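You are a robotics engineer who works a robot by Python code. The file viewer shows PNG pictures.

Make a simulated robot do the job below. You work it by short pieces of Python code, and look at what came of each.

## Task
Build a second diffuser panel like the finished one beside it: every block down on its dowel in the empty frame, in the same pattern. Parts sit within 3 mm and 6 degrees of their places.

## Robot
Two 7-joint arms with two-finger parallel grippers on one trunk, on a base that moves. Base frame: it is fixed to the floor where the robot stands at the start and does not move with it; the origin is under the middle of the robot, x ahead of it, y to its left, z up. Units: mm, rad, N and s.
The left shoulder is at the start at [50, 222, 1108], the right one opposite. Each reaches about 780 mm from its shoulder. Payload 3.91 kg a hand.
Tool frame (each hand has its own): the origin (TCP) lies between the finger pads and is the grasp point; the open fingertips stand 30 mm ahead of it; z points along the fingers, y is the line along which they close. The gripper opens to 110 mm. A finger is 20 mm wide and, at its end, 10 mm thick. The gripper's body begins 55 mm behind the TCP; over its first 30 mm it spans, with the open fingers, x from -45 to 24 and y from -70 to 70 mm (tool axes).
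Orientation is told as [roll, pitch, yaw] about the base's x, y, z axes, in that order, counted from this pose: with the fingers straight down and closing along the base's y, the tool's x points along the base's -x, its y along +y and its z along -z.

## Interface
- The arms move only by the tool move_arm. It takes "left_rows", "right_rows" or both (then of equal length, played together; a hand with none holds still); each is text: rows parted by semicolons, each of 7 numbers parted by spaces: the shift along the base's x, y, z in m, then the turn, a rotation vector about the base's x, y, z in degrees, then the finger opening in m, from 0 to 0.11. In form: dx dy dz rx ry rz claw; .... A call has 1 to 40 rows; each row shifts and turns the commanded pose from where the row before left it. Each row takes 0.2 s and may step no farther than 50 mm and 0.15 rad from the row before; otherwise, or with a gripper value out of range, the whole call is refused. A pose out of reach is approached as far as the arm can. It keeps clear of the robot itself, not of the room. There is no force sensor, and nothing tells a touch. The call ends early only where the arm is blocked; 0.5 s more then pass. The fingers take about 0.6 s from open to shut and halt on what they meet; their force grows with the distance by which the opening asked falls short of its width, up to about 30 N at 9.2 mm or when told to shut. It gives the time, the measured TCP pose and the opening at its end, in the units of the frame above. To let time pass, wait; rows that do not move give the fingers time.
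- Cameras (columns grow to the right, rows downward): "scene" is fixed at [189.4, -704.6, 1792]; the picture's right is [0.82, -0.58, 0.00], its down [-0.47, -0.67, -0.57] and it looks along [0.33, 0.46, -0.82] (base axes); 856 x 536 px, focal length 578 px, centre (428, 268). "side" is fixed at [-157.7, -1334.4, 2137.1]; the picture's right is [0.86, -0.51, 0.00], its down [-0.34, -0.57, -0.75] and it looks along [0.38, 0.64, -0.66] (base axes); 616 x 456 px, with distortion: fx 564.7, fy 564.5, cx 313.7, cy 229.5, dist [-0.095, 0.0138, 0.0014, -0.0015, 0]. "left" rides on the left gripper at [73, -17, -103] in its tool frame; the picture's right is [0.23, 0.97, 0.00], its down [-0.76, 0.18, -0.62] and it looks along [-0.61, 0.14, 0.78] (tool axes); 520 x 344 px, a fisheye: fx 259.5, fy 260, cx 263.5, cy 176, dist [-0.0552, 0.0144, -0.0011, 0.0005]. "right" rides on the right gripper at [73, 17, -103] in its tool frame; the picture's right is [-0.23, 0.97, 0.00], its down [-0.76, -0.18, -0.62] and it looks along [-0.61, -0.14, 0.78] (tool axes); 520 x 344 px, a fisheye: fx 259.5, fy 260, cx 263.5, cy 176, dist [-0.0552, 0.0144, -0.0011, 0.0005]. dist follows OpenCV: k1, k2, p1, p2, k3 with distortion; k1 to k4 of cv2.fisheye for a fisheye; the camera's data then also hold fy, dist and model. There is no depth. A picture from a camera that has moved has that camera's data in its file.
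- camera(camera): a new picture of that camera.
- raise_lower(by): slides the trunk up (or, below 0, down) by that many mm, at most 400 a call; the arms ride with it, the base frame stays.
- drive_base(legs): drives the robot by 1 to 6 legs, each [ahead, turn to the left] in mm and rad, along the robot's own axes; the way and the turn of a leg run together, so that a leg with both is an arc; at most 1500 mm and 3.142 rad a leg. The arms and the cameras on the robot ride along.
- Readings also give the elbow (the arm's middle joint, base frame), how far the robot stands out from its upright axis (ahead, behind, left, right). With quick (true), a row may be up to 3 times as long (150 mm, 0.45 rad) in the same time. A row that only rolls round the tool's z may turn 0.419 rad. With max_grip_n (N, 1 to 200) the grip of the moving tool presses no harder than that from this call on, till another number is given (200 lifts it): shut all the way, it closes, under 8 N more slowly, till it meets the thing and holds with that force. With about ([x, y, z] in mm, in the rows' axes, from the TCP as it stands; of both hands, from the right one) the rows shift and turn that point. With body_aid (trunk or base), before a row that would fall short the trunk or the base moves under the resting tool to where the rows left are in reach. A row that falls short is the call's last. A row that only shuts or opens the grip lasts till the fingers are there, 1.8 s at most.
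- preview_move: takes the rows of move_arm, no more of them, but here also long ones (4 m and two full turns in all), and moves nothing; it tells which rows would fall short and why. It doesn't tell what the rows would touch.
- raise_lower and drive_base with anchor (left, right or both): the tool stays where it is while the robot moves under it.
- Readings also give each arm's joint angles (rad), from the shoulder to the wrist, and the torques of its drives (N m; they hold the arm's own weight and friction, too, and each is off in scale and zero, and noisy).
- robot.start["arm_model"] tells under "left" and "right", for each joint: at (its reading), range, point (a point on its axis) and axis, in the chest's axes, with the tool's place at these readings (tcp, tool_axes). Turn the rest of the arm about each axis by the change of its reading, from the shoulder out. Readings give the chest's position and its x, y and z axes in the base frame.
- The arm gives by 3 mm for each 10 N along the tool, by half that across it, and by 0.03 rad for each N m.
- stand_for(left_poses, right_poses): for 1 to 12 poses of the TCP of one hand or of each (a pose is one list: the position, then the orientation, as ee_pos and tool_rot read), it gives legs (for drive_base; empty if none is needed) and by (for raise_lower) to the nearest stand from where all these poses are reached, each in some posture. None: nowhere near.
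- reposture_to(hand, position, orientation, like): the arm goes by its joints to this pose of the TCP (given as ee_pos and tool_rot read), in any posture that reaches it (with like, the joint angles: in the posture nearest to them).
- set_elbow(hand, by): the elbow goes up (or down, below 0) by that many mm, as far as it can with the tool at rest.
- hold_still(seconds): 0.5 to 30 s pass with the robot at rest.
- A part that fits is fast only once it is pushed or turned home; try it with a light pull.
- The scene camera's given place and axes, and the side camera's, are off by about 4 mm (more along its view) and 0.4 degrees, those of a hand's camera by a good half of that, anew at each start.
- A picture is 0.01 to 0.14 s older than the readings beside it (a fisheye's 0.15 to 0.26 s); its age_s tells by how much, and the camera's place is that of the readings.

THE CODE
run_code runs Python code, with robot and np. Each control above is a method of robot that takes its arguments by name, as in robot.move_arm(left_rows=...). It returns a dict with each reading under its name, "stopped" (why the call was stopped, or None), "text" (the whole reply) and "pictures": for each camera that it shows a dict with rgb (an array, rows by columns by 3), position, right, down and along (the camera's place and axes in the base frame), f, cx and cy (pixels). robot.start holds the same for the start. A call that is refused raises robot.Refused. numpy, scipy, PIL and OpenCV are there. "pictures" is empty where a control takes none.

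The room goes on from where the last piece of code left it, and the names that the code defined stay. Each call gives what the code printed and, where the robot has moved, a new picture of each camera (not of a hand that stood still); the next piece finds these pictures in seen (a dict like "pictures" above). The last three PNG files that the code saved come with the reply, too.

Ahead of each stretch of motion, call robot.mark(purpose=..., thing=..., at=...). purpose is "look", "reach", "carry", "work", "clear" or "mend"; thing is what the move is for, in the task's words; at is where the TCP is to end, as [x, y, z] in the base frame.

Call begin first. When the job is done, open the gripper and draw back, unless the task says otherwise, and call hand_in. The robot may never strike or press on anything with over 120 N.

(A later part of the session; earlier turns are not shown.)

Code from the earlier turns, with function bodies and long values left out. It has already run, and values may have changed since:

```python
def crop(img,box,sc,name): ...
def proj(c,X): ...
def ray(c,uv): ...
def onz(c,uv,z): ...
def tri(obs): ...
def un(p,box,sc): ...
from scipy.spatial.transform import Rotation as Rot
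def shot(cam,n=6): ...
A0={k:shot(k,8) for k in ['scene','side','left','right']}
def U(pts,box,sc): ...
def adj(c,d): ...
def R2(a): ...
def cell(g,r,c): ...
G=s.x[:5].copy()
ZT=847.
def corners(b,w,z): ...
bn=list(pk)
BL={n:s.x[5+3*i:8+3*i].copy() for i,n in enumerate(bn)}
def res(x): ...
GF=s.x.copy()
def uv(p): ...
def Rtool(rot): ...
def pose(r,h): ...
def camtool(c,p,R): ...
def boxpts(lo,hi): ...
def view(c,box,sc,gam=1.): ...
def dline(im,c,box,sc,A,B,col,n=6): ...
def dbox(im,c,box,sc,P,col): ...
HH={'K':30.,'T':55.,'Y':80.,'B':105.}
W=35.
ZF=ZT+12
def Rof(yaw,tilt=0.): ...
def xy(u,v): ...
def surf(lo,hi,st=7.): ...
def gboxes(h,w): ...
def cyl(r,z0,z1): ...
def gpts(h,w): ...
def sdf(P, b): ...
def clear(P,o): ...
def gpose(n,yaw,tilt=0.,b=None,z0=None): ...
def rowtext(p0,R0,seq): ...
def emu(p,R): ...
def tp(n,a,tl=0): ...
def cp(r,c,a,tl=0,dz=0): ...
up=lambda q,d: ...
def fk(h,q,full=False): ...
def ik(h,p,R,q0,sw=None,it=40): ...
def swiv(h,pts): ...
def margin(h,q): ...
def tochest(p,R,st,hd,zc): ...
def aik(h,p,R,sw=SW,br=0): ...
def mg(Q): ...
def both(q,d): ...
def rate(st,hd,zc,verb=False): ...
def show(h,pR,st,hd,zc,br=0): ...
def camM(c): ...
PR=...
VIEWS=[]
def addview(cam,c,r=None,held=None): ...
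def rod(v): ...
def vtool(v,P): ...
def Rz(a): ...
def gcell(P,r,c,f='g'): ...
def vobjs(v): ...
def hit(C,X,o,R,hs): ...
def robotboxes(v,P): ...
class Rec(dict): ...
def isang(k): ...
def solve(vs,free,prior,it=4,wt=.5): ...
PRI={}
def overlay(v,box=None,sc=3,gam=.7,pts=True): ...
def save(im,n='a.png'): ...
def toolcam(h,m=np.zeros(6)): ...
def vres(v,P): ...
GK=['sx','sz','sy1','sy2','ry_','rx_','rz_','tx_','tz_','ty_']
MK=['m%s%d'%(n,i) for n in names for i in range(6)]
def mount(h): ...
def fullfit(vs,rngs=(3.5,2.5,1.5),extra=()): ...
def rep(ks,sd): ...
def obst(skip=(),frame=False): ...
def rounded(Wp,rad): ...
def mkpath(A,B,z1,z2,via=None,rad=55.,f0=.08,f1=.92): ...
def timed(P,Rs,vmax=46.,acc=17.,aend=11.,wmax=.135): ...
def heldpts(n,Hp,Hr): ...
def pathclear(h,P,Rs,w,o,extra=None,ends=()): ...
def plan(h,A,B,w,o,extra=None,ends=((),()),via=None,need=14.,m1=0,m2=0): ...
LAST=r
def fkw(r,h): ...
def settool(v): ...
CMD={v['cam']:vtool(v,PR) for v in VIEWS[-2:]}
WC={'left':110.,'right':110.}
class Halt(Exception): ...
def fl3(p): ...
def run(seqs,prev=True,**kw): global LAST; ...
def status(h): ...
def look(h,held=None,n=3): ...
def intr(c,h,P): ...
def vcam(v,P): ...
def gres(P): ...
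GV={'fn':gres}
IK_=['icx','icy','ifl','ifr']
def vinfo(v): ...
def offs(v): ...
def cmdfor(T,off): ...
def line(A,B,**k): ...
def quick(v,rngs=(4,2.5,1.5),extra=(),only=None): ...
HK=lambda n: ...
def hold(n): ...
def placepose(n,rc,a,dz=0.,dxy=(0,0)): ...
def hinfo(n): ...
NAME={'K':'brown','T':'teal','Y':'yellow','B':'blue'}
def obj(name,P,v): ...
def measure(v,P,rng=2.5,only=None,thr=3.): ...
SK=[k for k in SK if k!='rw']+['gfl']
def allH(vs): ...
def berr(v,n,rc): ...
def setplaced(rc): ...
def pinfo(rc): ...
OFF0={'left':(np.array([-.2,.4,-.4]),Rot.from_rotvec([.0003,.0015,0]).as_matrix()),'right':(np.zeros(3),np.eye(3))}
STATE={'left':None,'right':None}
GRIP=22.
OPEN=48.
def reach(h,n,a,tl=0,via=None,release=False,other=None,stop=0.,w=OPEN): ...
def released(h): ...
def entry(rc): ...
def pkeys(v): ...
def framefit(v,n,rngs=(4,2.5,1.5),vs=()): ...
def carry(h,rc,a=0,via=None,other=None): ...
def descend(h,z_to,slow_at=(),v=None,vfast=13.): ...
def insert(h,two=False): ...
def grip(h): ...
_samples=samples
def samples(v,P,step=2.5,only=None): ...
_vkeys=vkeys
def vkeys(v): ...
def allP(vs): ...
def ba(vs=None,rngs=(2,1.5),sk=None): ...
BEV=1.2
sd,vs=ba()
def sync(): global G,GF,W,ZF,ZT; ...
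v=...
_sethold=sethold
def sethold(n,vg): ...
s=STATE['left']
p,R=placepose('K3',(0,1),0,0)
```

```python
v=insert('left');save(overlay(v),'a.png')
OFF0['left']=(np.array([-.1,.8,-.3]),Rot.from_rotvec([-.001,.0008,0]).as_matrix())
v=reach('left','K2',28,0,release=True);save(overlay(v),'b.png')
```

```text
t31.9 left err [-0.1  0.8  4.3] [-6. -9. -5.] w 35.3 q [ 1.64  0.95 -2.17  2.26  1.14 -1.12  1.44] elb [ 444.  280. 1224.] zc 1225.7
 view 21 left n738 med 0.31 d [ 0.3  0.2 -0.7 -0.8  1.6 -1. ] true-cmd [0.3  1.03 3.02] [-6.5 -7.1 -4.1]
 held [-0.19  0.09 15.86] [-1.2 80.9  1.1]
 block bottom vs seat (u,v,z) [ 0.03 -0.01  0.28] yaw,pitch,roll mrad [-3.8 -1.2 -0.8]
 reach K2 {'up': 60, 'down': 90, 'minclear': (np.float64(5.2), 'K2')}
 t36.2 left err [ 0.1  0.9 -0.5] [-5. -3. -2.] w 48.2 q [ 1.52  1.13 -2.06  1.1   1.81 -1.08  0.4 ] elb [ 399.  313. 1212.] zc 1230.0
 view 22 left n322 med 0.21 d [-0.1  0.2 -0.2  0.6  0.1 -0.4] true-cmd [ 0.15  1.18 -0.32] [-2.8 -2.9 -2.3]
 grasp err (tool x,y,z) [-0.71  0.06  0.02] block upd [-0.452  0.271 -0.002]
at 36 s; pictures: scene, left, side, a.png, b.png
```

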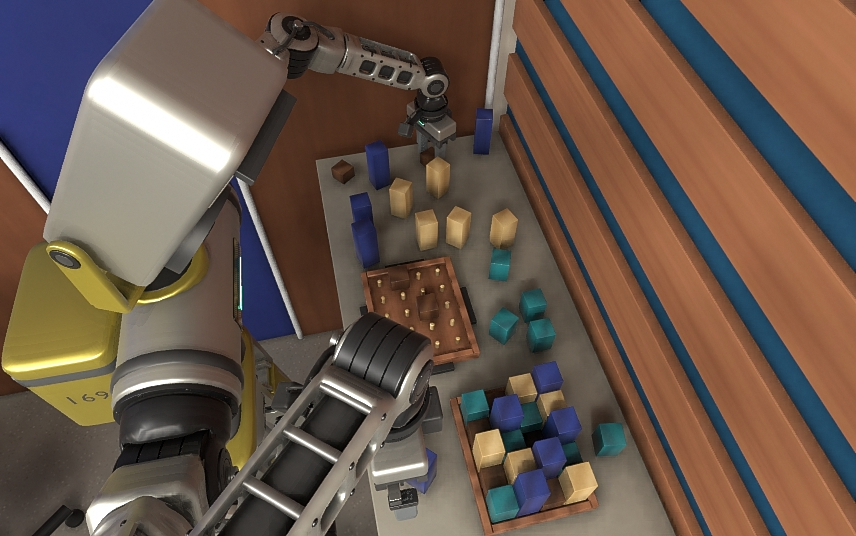

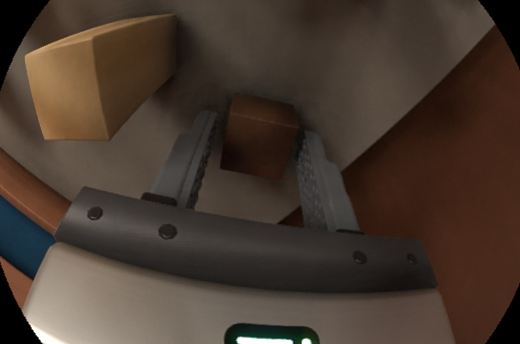

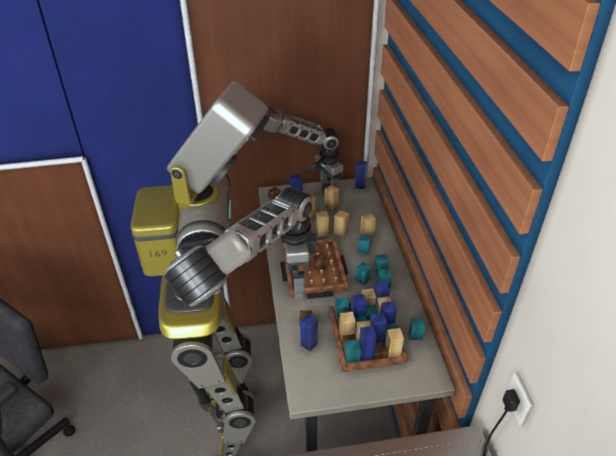

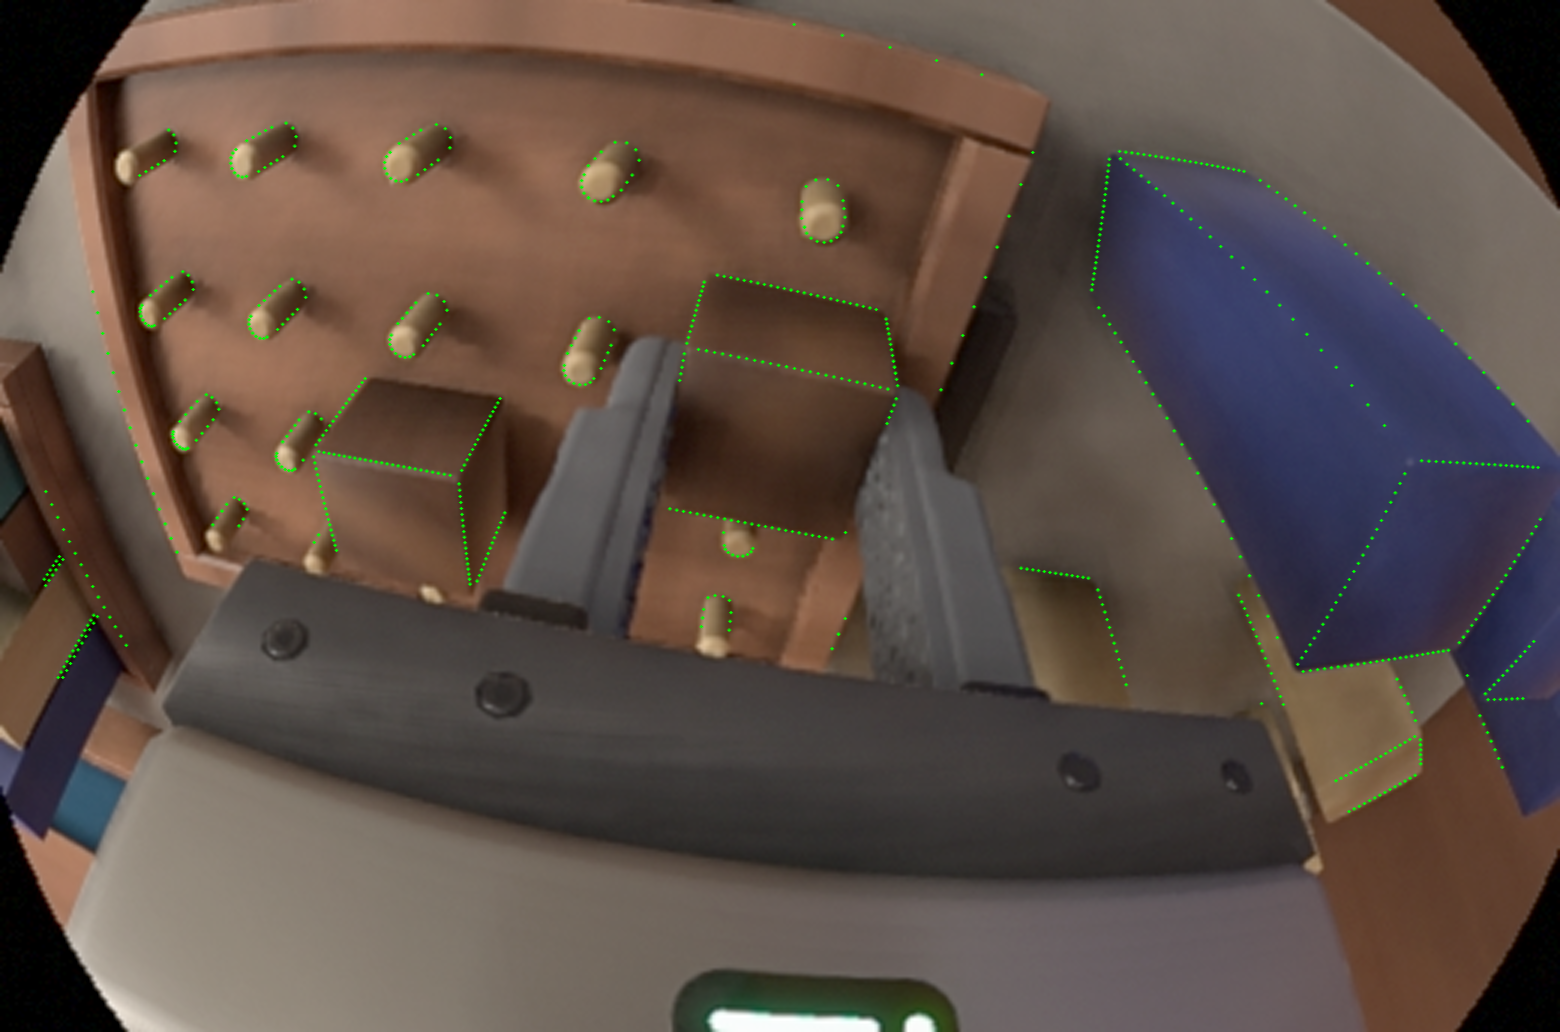

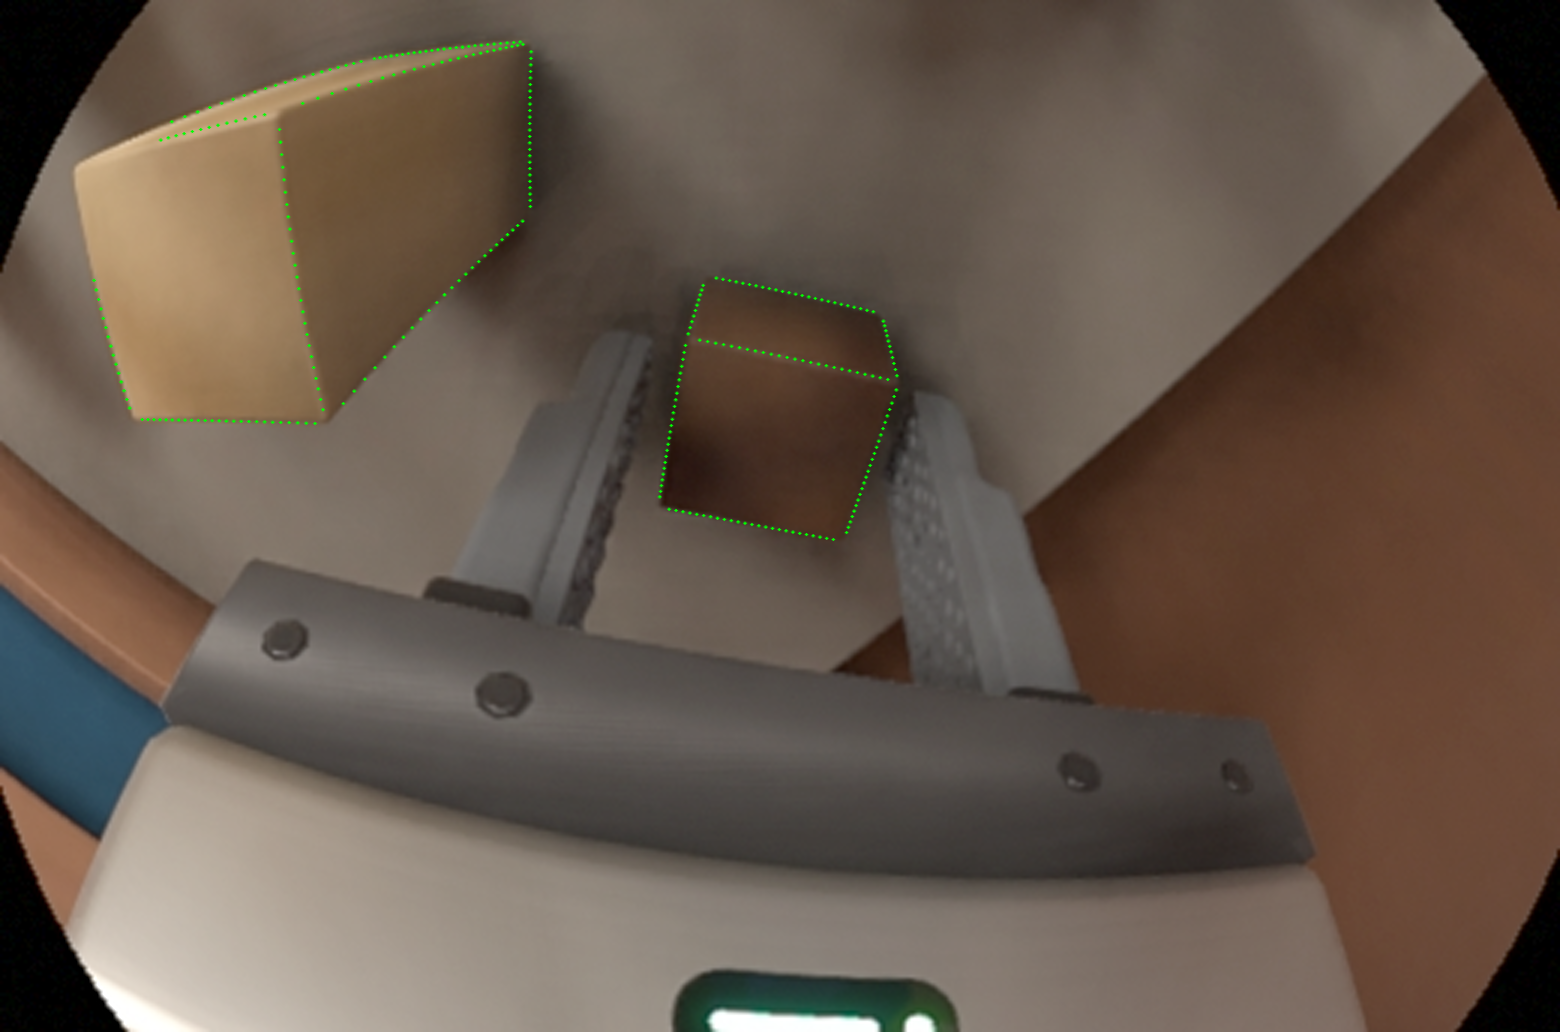

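```python
def seatclear(h,rc,a=0):
    p,R=placepose(STATE[h]['n'],rc,a,-2);c=clear(gpts(h,48)@R.T+p,obst());print(' clearance at seat',c)
    if c[0]<3.5: raise Halt('tight seat')
def put(h,rc,a=0,via=None,two=False,other=None):
    grip(h);seatclear(h,rc,a);carry(h,rc,a,via,other);return insert(h,two)
v=put('left',(1,0));save(overlay(v),'a.png')
```

```text
width 35.1
 view 23 left n292 med 0.20 d [-0.4 -0.5 -0.6  0.4  0.4 -0.1] true-cmd [-0.15  0.41 -0.79] [-3.  -3.3 -2.1]
 hold before closing [ 0.38 -0.09 15.51] [-2.2  3.9  1.8]
 held [ 0.54 -0.08 15.31] [-0.3  1.3  1.1]
 clearance at seat (np.float64(9.4), 'P01')
 carry {'up': 105, 'down': 60, 'minclear': (np.float64(14.7), 'B3')}
 t40.6 left err [-0.7 -0.3 -1.1] [-5. -2.  1.] w 35.1 q [ 1.72  0.84 -2.12  2.37  1.31 -1.19  1.59] elb [ 466.  256. 1247.] zc 1226.6
 view 24 left n821 med 0.28 d [-0.3  1.2  2.4 -0.6 -1.  -1. ] true-cmd [-1.14  0.64  1.43] [-4.4 -2.6  1.4]
 held [ 0.42 -0.07 15.45] [0.5 1.4 1.7]
 block bottom vs seat (u,v,z) [-0.59 -0.64 40.51] yaw,pitch,roll mrad [ 0.8 -4.3 -2.7]
 t42.5 left err [1.1 0.6 3.9] [-5. -5.  1.] w 35.1 q [ 1.61  0.81 -2.16  2.3   1.2  -1.14  1.59] elb [ 474.  251. 1224.] zc 1226.5
 view 25 left n554 med 0.41 d [-1.1 -0.1 -0.7 -0.1  0.3 -1.8] true-cmd [0.02 0.22 3.18] [-4.2 -2.9 -0.7]
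 held [ 0.36  0.16 15.48] [-0.1  2.7  0.2]
 block bottom vs seat (u,v,z) [ 1.27  0.3  -0.28] yaw,pitch,roll mrad [0.4 1.  1. ]
at 43 s; pictures: scene, left, side, a.png
```

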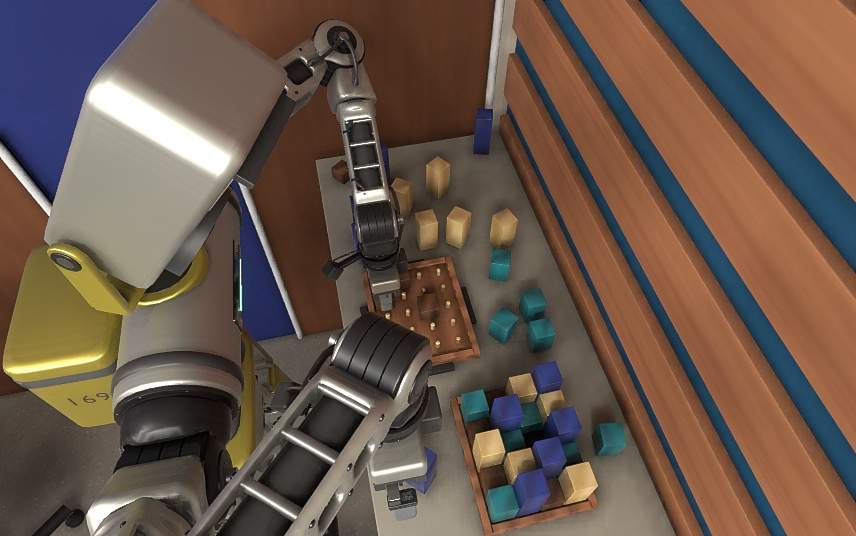

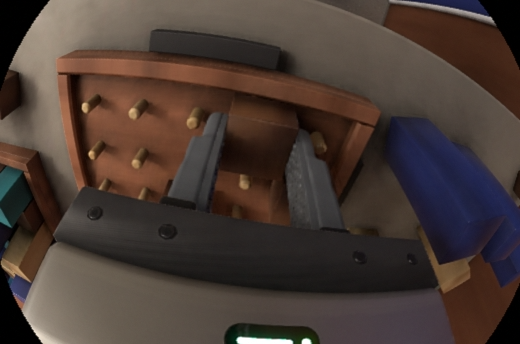

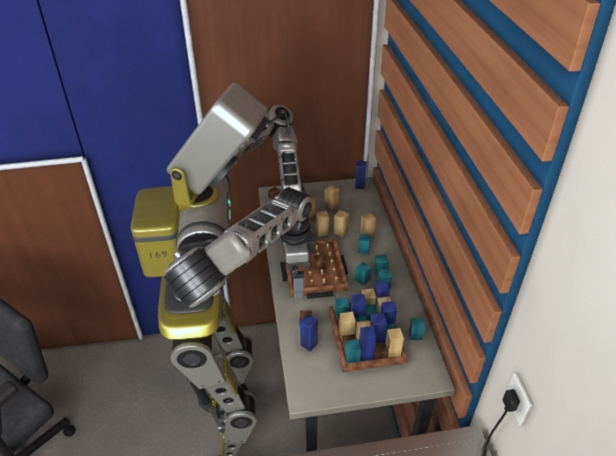

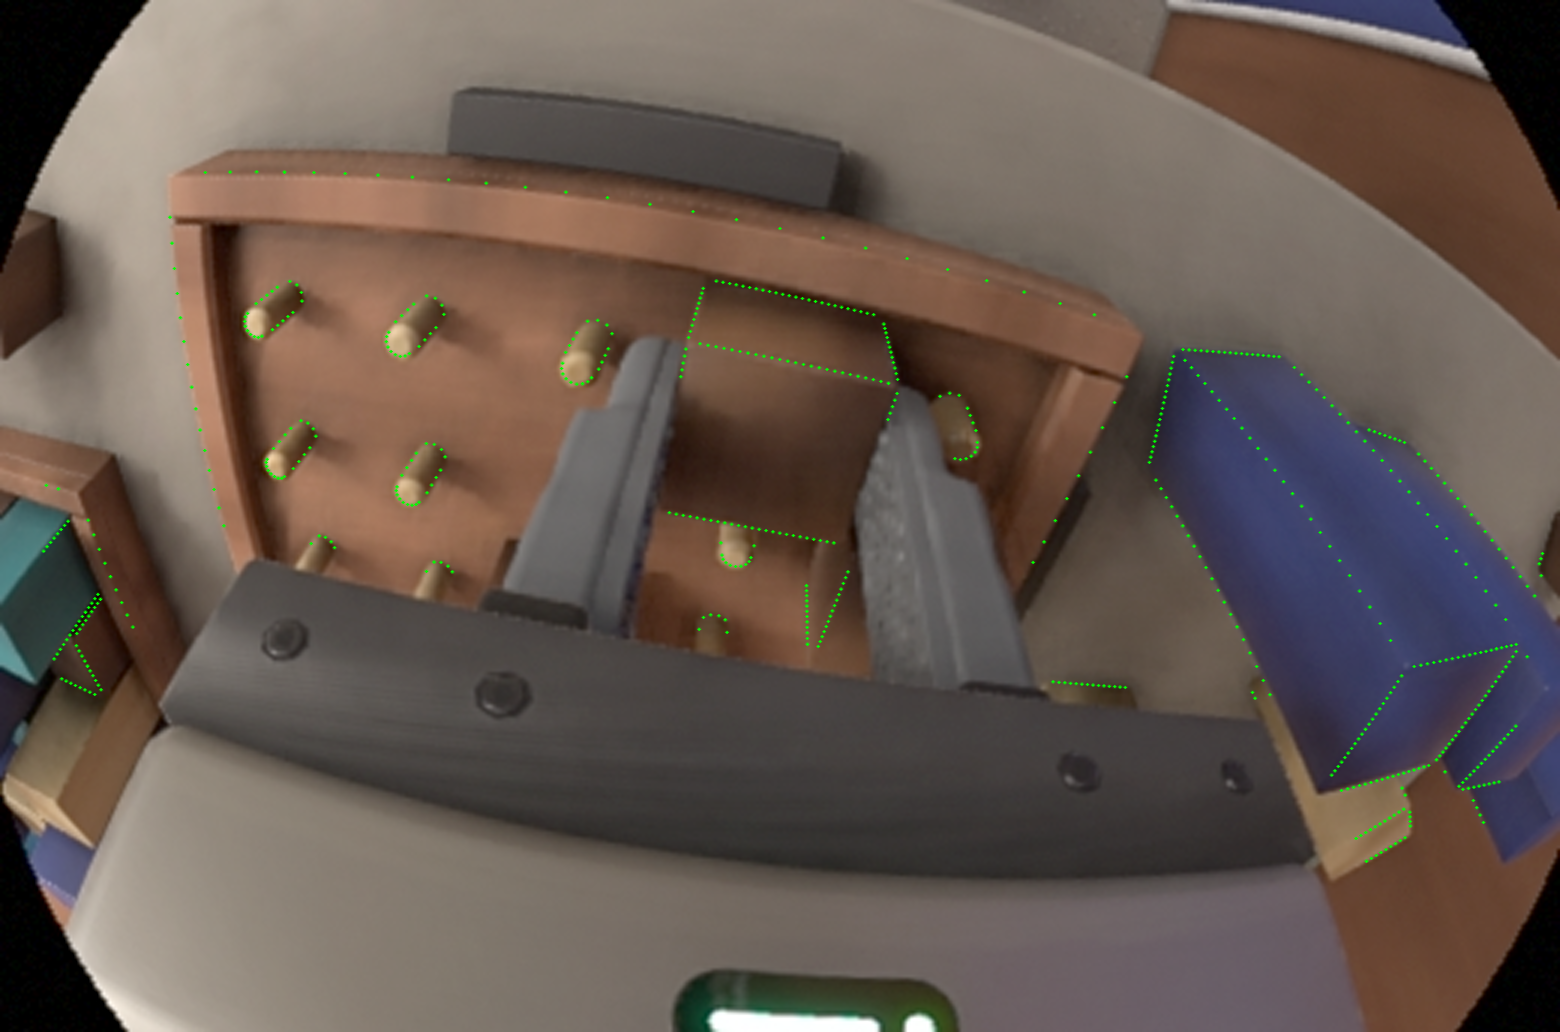

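```python
def elbowcheck(h,P,Rs,sws=(-10,5,20,35),st=8):
    c=np.array(LAST['chest position']);Rc=np.array(LAST['chest axes']).T;sw=np.radians(sws)
    for i in list(range(0,len(P),max(1,len(P)//st)))+[len(P)-1]:
        r=aik(h,Rc.T@(P[i]-c),Rc.T@Rs[i],sw=sw)
        if r is None: print('far');continue
        Q,el=r;e=uv(el@Rc.T+c);M=mg(Q)
        print(uv(P[i])[0].round(),'ev',(e[:,1]+55*np.cos(sw)+50*np.abs(np.sin(sw))).round(),'m',M.min(1).round(2),M.argmin(1)+1)
for v in VIEWS[8:]:
    if v['cam']=='left': print(v['id'],round(np.degrees(swiv('left',fk('left',v['r']['left_joint angles'],True)[2]))),end='; ')
print()
o=obst(frame=True);o.pop('table')
for via in (xy(560,150),):
    P,Rs,info=plan('left',CMD['left'],tp('K1',38,12),48,o,None,(['frame'],[]),via,m1=30,m2=45);print(info);elbowcheck('left',P,Rs,st=12)
    Pt,Rt=timed(P,Rs);print(robot.preview_move(left_rows=rowtext(*CMD['left'],[(p,R,48) for p,R in zip(Pt,Rt)]))['text'])
```

```text
8 19; 9 20; 10 20; 11 17; 12 17; 13 17; 14 17; 15 18; 16 18; 17 18; 18 25; 19 25; 20 16; 21 18; 22 26; 23 26; 24 16; 25 17; 
{'up': 90, 'down': 90, 'minclear': (np.float64(6.0), 'K1')}
[485.  -8. 905.] ev [335. 326. 313. 281.] m [0.22 0.22 0.22 0.09] [4 4 4 3]
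[485.  -8. 947.] ev [337. 331. 320. 289.] m [0.16 0.16 0.16 0.1 ] [4 4 4 3]
[492.   8. 984.] ev [349. 346. 338. 309.] m [0.13 0.13 0.13 0.08] [4 4 4 3]
[510.  45. 993.] ev [369. 368. 363. 335.] m [ 0.16  0.16  0.16 -0.03] [4 4 4 3]
[528.  83. 992.] ev [384. 384. 380. 355.] m [ 0.22  0.22  0.18 -0.15] [4 4 3 3]
[544. 122. 990.] ev [393. 394. 392. 369.] m [ 0.29  0.29  0.06 -0.26] [4 4 3 3]
[546. 163. 989.] ev [401. 404. 404. 383.] m [ 0.32  0.32 -0.17 -0.44] [4 4 3 3]
[531. 203. 988.] ev [407. 411. 413. 395.] m [ 0.3   0.02 -0.47 -0.43] [4 1 3 3]
[510. 240. 987.] ev [406. 412. 416. 402.] m [ 0.29 -0.37 -0.59 -0.18] [4 1 1 1]
[490. 277. 986.] ev [400. 407. 414. 404.] m [ 0.24 -0.38 -0.99 -0.46] [1 1 1 1]
[470. 313. 982.] ev [391. 398. 408. 403.] m [ 0.11 -0.37 -0.97 -0.68] [1 1 1 1]
[455. 340. 956.] ev [380. 392. 407. 408.] m [ 0.12 -0.28 -0.79 -0.83] [1 1 1 1]
[453. 344. 914.] ev [372. 389. 411. 417.] m [ 0.2  -0.12 -0.6  -0.94] [1 1 1 1]
[453. 344. 894.] ev [369. 388. 412. 420.] m [ 0.24 -0.04 -0.48 -1.01] [1 1 1 1]
every row is in reach
at 43 s; pictures: scene, side
```

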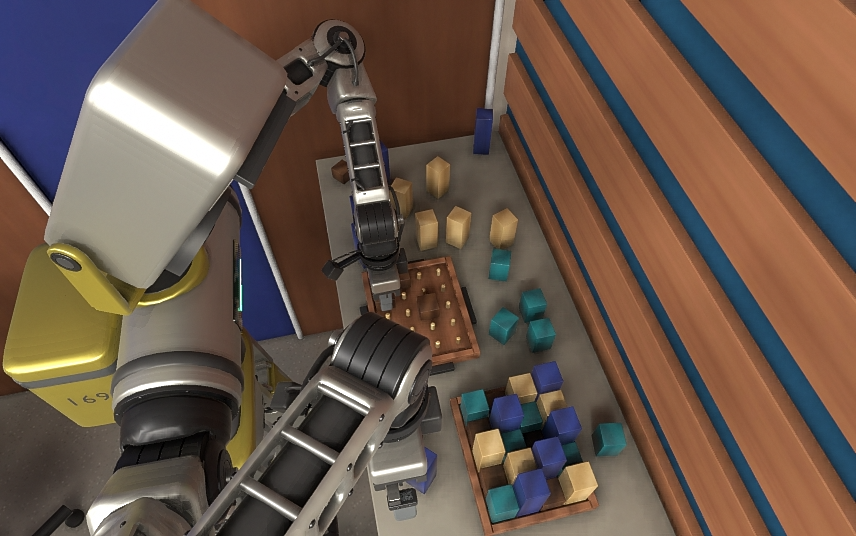

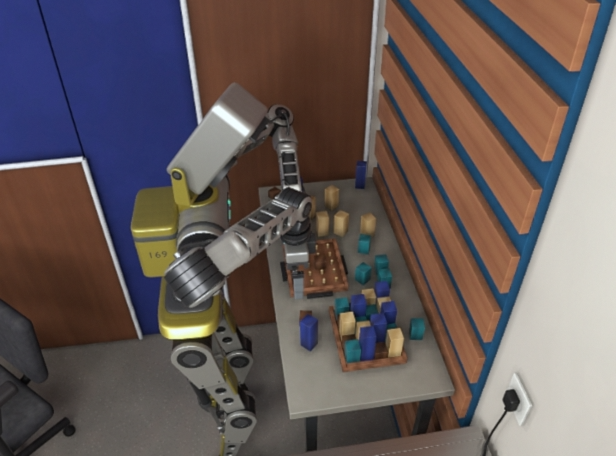

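```python
def roundtrip(h,n,a,tl,rc,pa=0,via=None,via2=None):
    o=obst(frame=True);o.pop('table');Tg=tp(n,a,tl)
    P,Rs,info=plan(h,CMD[h],Tg,48,o,None,(['frame'],[]),via,m1=30,m2=45);a1=timed(P,Rs)
    B=cp(*rc,pa,tl,entry(rc)+9);P,Rs=mkpath(Tg,B,Tg[0][2]+125,max(B[0][2]+30,Tg[0][2]+125),via2 if via2 is not None else via);a2=timed(P,Rs)
    seq=[(p,R,48) for p,R in list(zip(*a1))+list(zip(*a2))]+[cp(*rc,pa,tl,0)+(48,)];print(len(seq))
    if len(seq)>40: seq=seq[:len(seq)-2*(len(seq)-40)]+seq[len(seq)-2*(len(seq)-40):][1::2]
    return robot.preview_move(**{h+'_rows':rowtext(*CMD[h],seq)})['text']
print(roundtrip('left','K1',38,12,(4,2),0,xy(560,150),xy(570,170)))
print(roundtrip('left','K1',-52,0,(4,2),0,xy(560,150),xy(570,170)))
```

```text
41
every row is in reach
41
every row is in reach
at 43 s; pictures: scene, side
```

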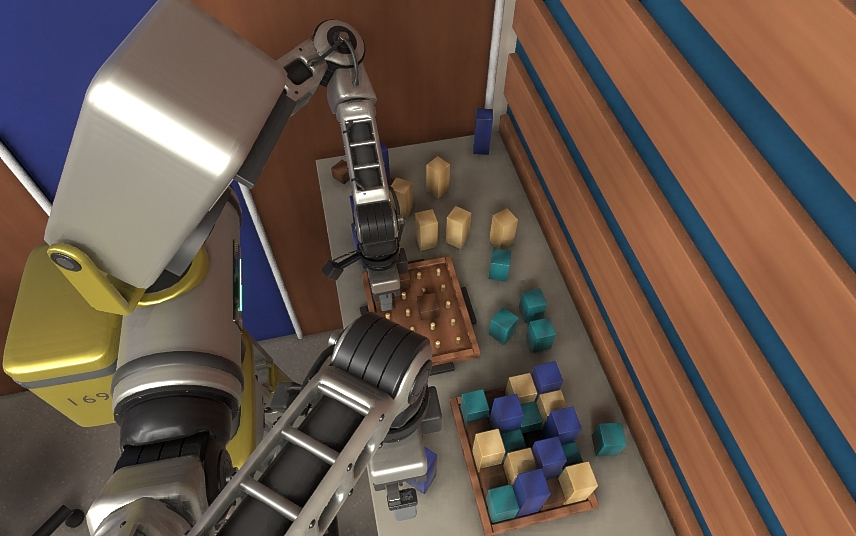

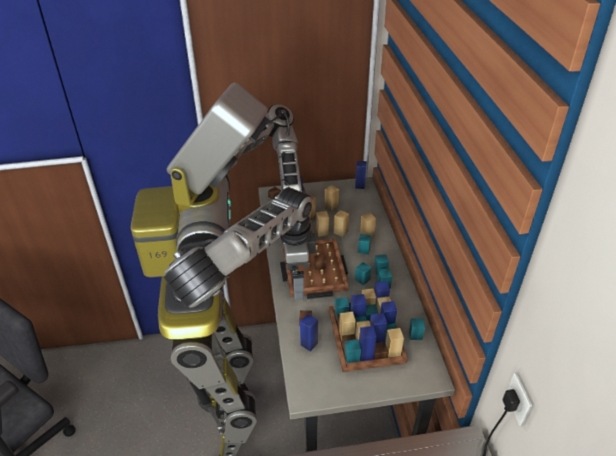

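```python
def release(h,w=OPEN):
    s=STATE[h];e,rv=s['fin'];p,R=CMD[h];seq=[]
    robot.mark(purpose='clear',thing='placed '+NAME[s['n'][0]]+' block',at=fl3(p+[0,0,30]))
    if np.abs(e[:2]).max()>.65:
        p=p+np.r_[-R2(G[2])@e[:2],2.];seq=[(p,R,GRIP),(p,R,GRIP)];s['fin']=(e*.2,rv);print(' nudged')
    run({h:seq+[(p,R,w)]},prev=False);released(h)
def atblock(h,n,a,tl,stop=0.):
    v=look(h);v['lag']=True;quick(v,(5,3,2))
    for k,sg in zip('xya',[.7,.7,.015]): PRI[n+k]=(PR[n+k],sg)
    b0=BL[n].copy();quick(v,(2,1.5),[n+k for k in 'xya']);BL[n]=np.array([PR[n+s] for s in 'xya']);vinfo(v)
    for k in 'xya': PRI.pop(n+k)
    p,R=vtool(v,PR);Tg=up(tp(n,a,tl),stop);e=Rof(np.arctan2(Tg[1][1,1],Tg[1][0,1])-np.pi/2).T@(p-Tg[0]);print(' grasp err (tool x,y,z)',e.round(2),'block upd',(BL[n]-b0).round(3))
    STATE[h]=dict(n=n,vg=v,e=e,a=a,tl=tl);return v
def reach(h,n,a,tl=0,via=None,other=None,stop=0.,w=OPEN,vmax=46.):
    Tg=tp(n,a,tl);B=cmdfor(up(Tg,stop),OFF0[h]);o=obst(frame=True);o.pop('table');rel=STATE[h] is not None
    if rel: o['P%d%d'%STATE[h]['rc']]=np.r_[cell(G,*STATE[h]['rc']),G[2],18,18,ZT,ZF+HH[STATE[h]['n'][0]]]
    P,Rs,info=plan(h,CMD[h],B,w,o,None,(['frame'],[]),via,m1=30 if rel else 0,m2=45 if not stop else 15);print(' reach',n,info)
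    if rel:
        Pt,Rt=timed(P,Rs,aend=9,vmax=vmax)
        if not other:
            t=robot.preview_move(**{h+'_rows':rowtext(*CMD[h],[(p,R,w) for p,R in zip(Pt,Rt)])})['text']
            if 'every row is in reach' not in t: raise Halt(t)
        release(h,w);P,Rs=mkpath(CMD[h],B,P[0][2]+info['up'],B[0][2]+info['down'],via)
    Pt,Rt=timed(P,Rs,aend=9,vmax=vmax);ws=np.interp(np.arange(len(Pt)),[0,max(1,len(Pt)*.5)],[WC[h],w])
    robot.mark(purpose='reach',thing=NAME[n[0]]+' block',at=fl3(Tg[0]))
    run({h:list(zip(Pt,Rt,ws)),**(other or {})},prev=bool(other) or not rel);status(h)
    return atblock(h,n,a,tl,stop)
def godown(h,w=OPEN):
    s=STATE[h];n,a,tl=s['n'],s['a'],s['tl'];op,oR=offs(s['vg']);off=(np.r_[(op[:2]+OFF0[h][0][:2])/2,OFF0[h][0][2]],OFF0[h][1])
    Pt,Rt=line(CMD[h],cmdfor(tp(n,a,tl),off),acc=10,aend=7);run({h:[(p,R,w) for p,R in zip(Pt,Rt)]});status(h);return atblock(h,n,a,tl)
v=reach('left','K1',38,12,via=xy(560,150),stop=40,vmax=42);save(overlay(v))
```

```text
reach K1 {'up': 90, 'down': 60, 'minclear': (np.float64(6.0), 'P10')}
 nudged
 t47.4 left err [-0.3  1.2  1.1] [-6. -3.  2.] w 48.3 q [ 1.95  2.1  -2.18  2.07  1.12 -1.27  0.78] elb [ 136.  325. 1168.] zc 1228.9
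 view 26 left n377 med 0.23 d [-0.9 -0.4 -0.1  0.5  1.3  1. ] true-cmd [-1.1   0.21  1.12] [-4.3 -0.6  3.3]
 grasp err (tool x,y,z) [ 0.85  0.02 -1.42] block upd [-0.17  -0.41  -0.009]
at 47 s; pictures: scene, left, side, a.png
```

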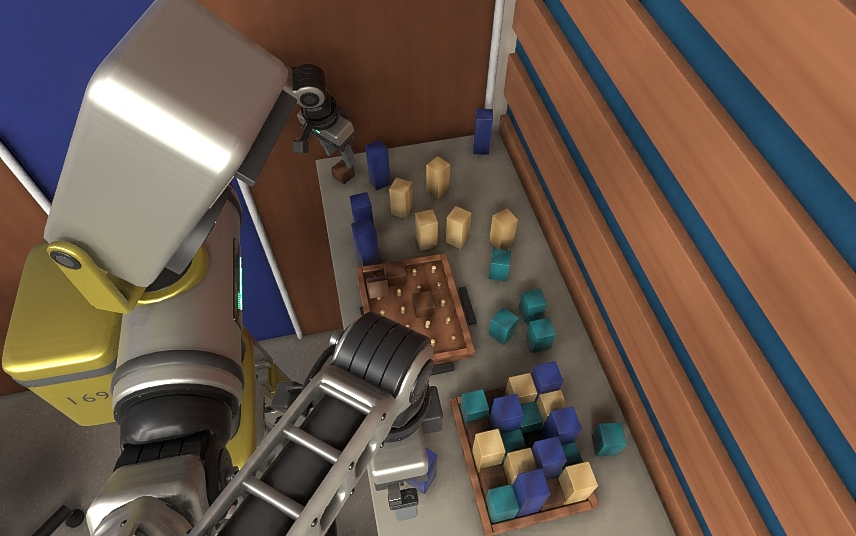

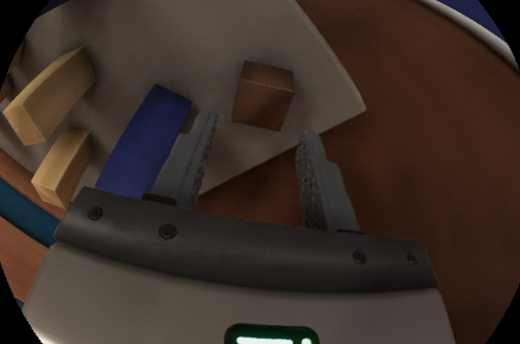

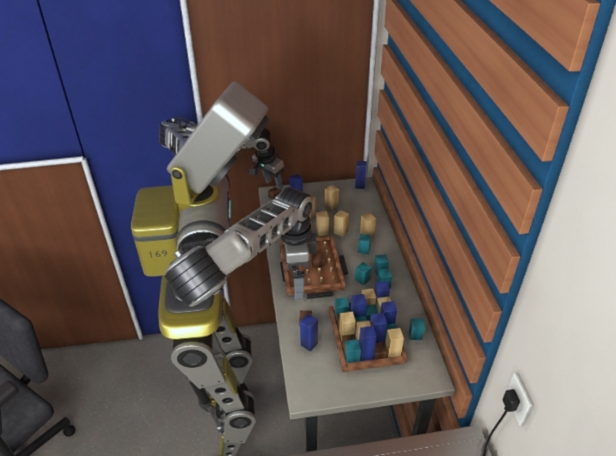

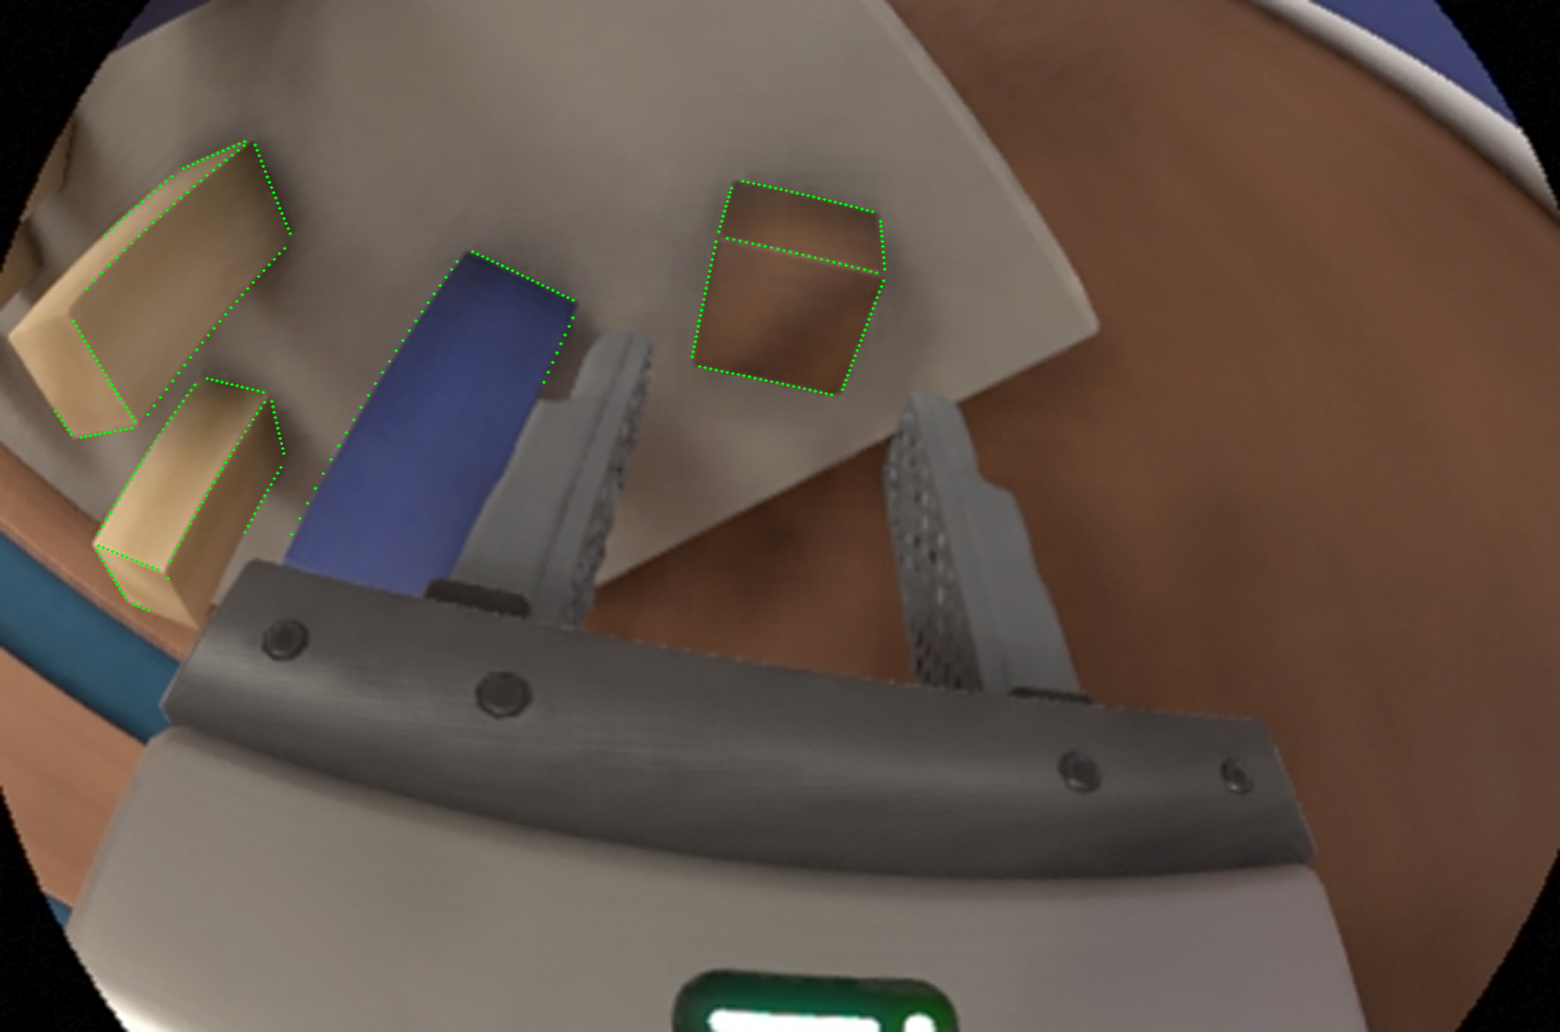

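```python
sc1=shot('scene',6);sd1=shot('side',6)
box=(340,225,500,390)
a=view(A0['scene'],box,5,.8);b=view(sc1,box,5,.8);save(np.hstack([a,b]),'a.png')
box=(270,225,360,310)
a=view(A0['side'],box,9,.8);b=view(sd1,box,9,.8);save(np.hstack([a,b]),'b.png')
print(LAST['text'])
```

```text
clock: 47.4
left_ee_pos: [547.4, 153.5, 935.3]
left_tool_rot: [-0.006, -0.212, 0.292]
left_gripper_width: 48.3
left_joint angles: [1.953, 2.098, -2.178, 2.068, 1.124, -1.271, 0.785]
left_joint torques: [2.32, -3.57, 6.0, 1.68, -0.31, 0.1, 0.09]
left_elbow: [246.0, 252.4, 1167.8]
right_ee_pos: [267.5, -528.4, 1215.1]
right_tool_rot: [0.001, 0.0, -0.413]
right_gripper_width: 110.1
right_joint angles: [-0.019, 2.316, 0.574, 2.304, -0.691, 1.401, -2.251]
right_joint torques: [4.15, 4.06, 2.31, -3.86, 0.02, 0.07, 0.0]
right_elbow: [7.6, -651.0, 1440.5]
left joints allow a turn about the tool's z of: [3.84, -2.618]
trunk travel left (down, up): [-470.0, 12.0]
robot x, y, heading: [118.3, -224.8, -0.412]
stands out: [309.0, 293.0, 569.0, 504.0]
chest position: [116.0, -223.3, 1228.9]
chest axes: [[0.9163, -0.4005, 0.0], [0.4005, 0.9163, 0.0], [0.0, 0.0, 1.0]]
at 47 s; pictures: a.png, b.png
```

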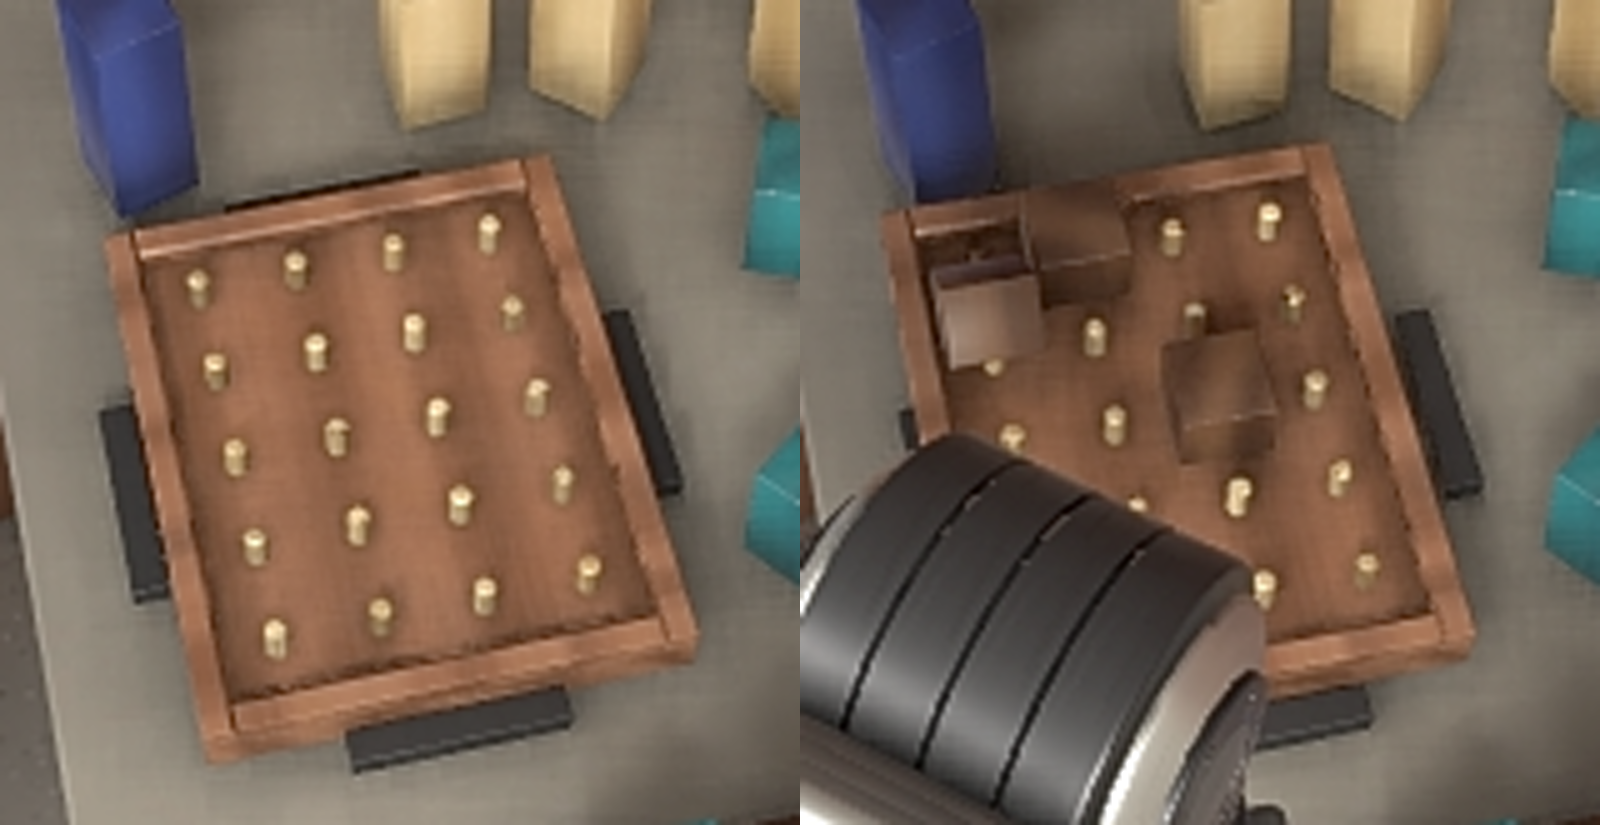

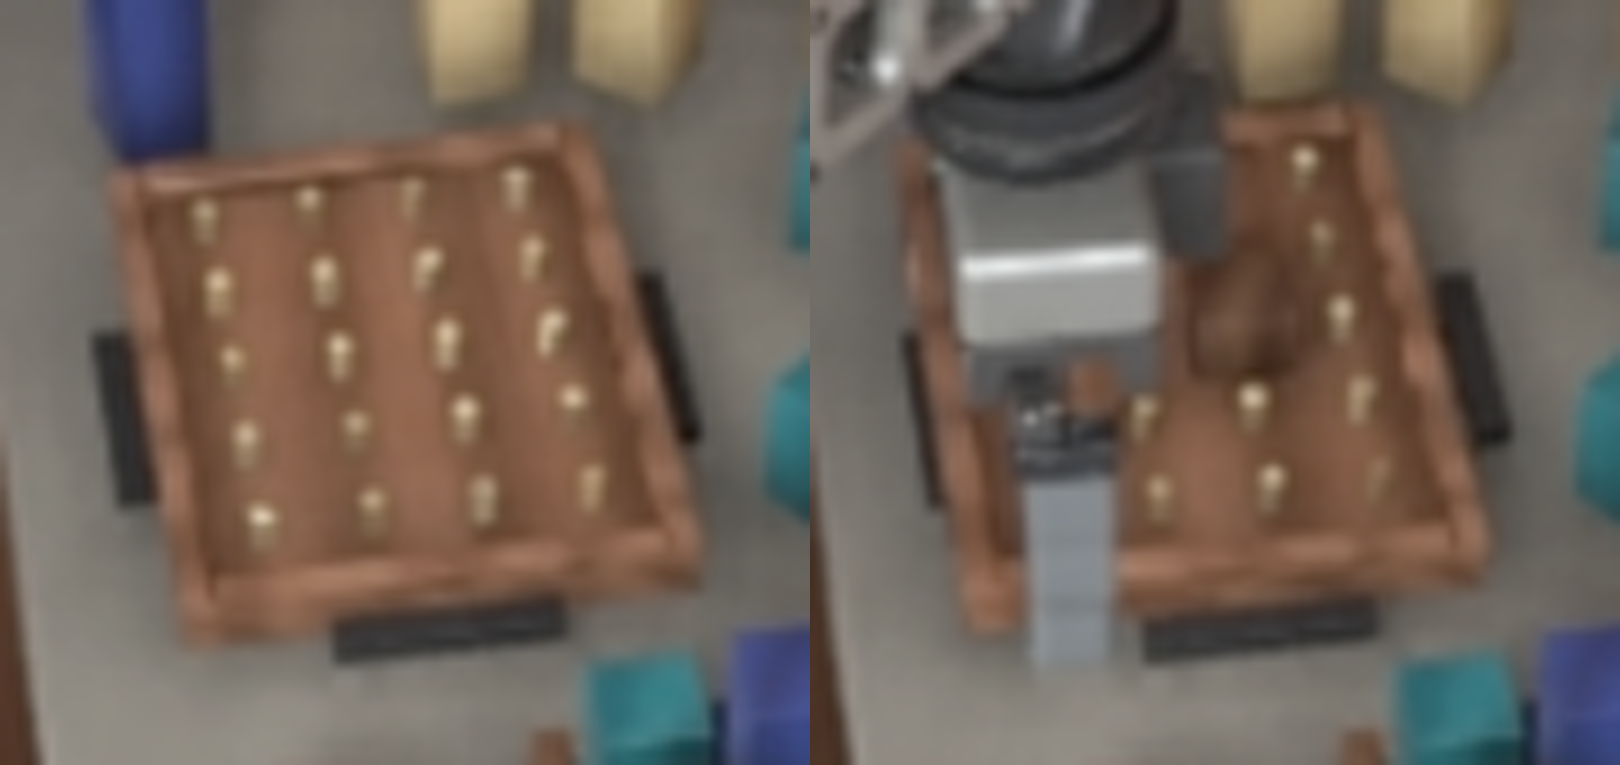

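```python
rr1=shot('right',6)
save(view(sc1,(350,250,420,320),18,.6),'a.png')
a=view(VIEWS[7]['c'],(380,10,490,120),7,.8);b=view(rr1,(380,10,490,120),7,.8);save(np.hstack([a,b]),'b.png')
print(VIEWS[25]['r']['clock'],VIEWS[25]['r']['left_joint angles'])
A_=VIEWS[25]['cmd'];B_=VIEWS[26]['cmd']
P,Rs=mkpath(A_,B_,A_[0][2]+90,B_[0][2]+60,xy(560,150));Pt,Rt=timed(P,Rs,aend=9,vmax=42);print(len(Pt));print(uv(Pt).round(1)[:8],uv(A_[0]))
```

```text
42.5 [1.614, 0.813, -2.162, 2.297, 1.197, -1.141, 1.593]
18
[[484.6  -7.9 915.5]
 [484.7  -7.8 942. ]
 [487.   -2.9 968.7]
 [493.2  10.1 985.8]
 [502.8  30.2 993.7]
 [516.8  59.4 994.5]
 [534.5  96.5 994.5]
 [545.7 128.7 994.4]] [[484.637  -7.875 904.599]]
at 47 s; pictures: a.png, b.png
```

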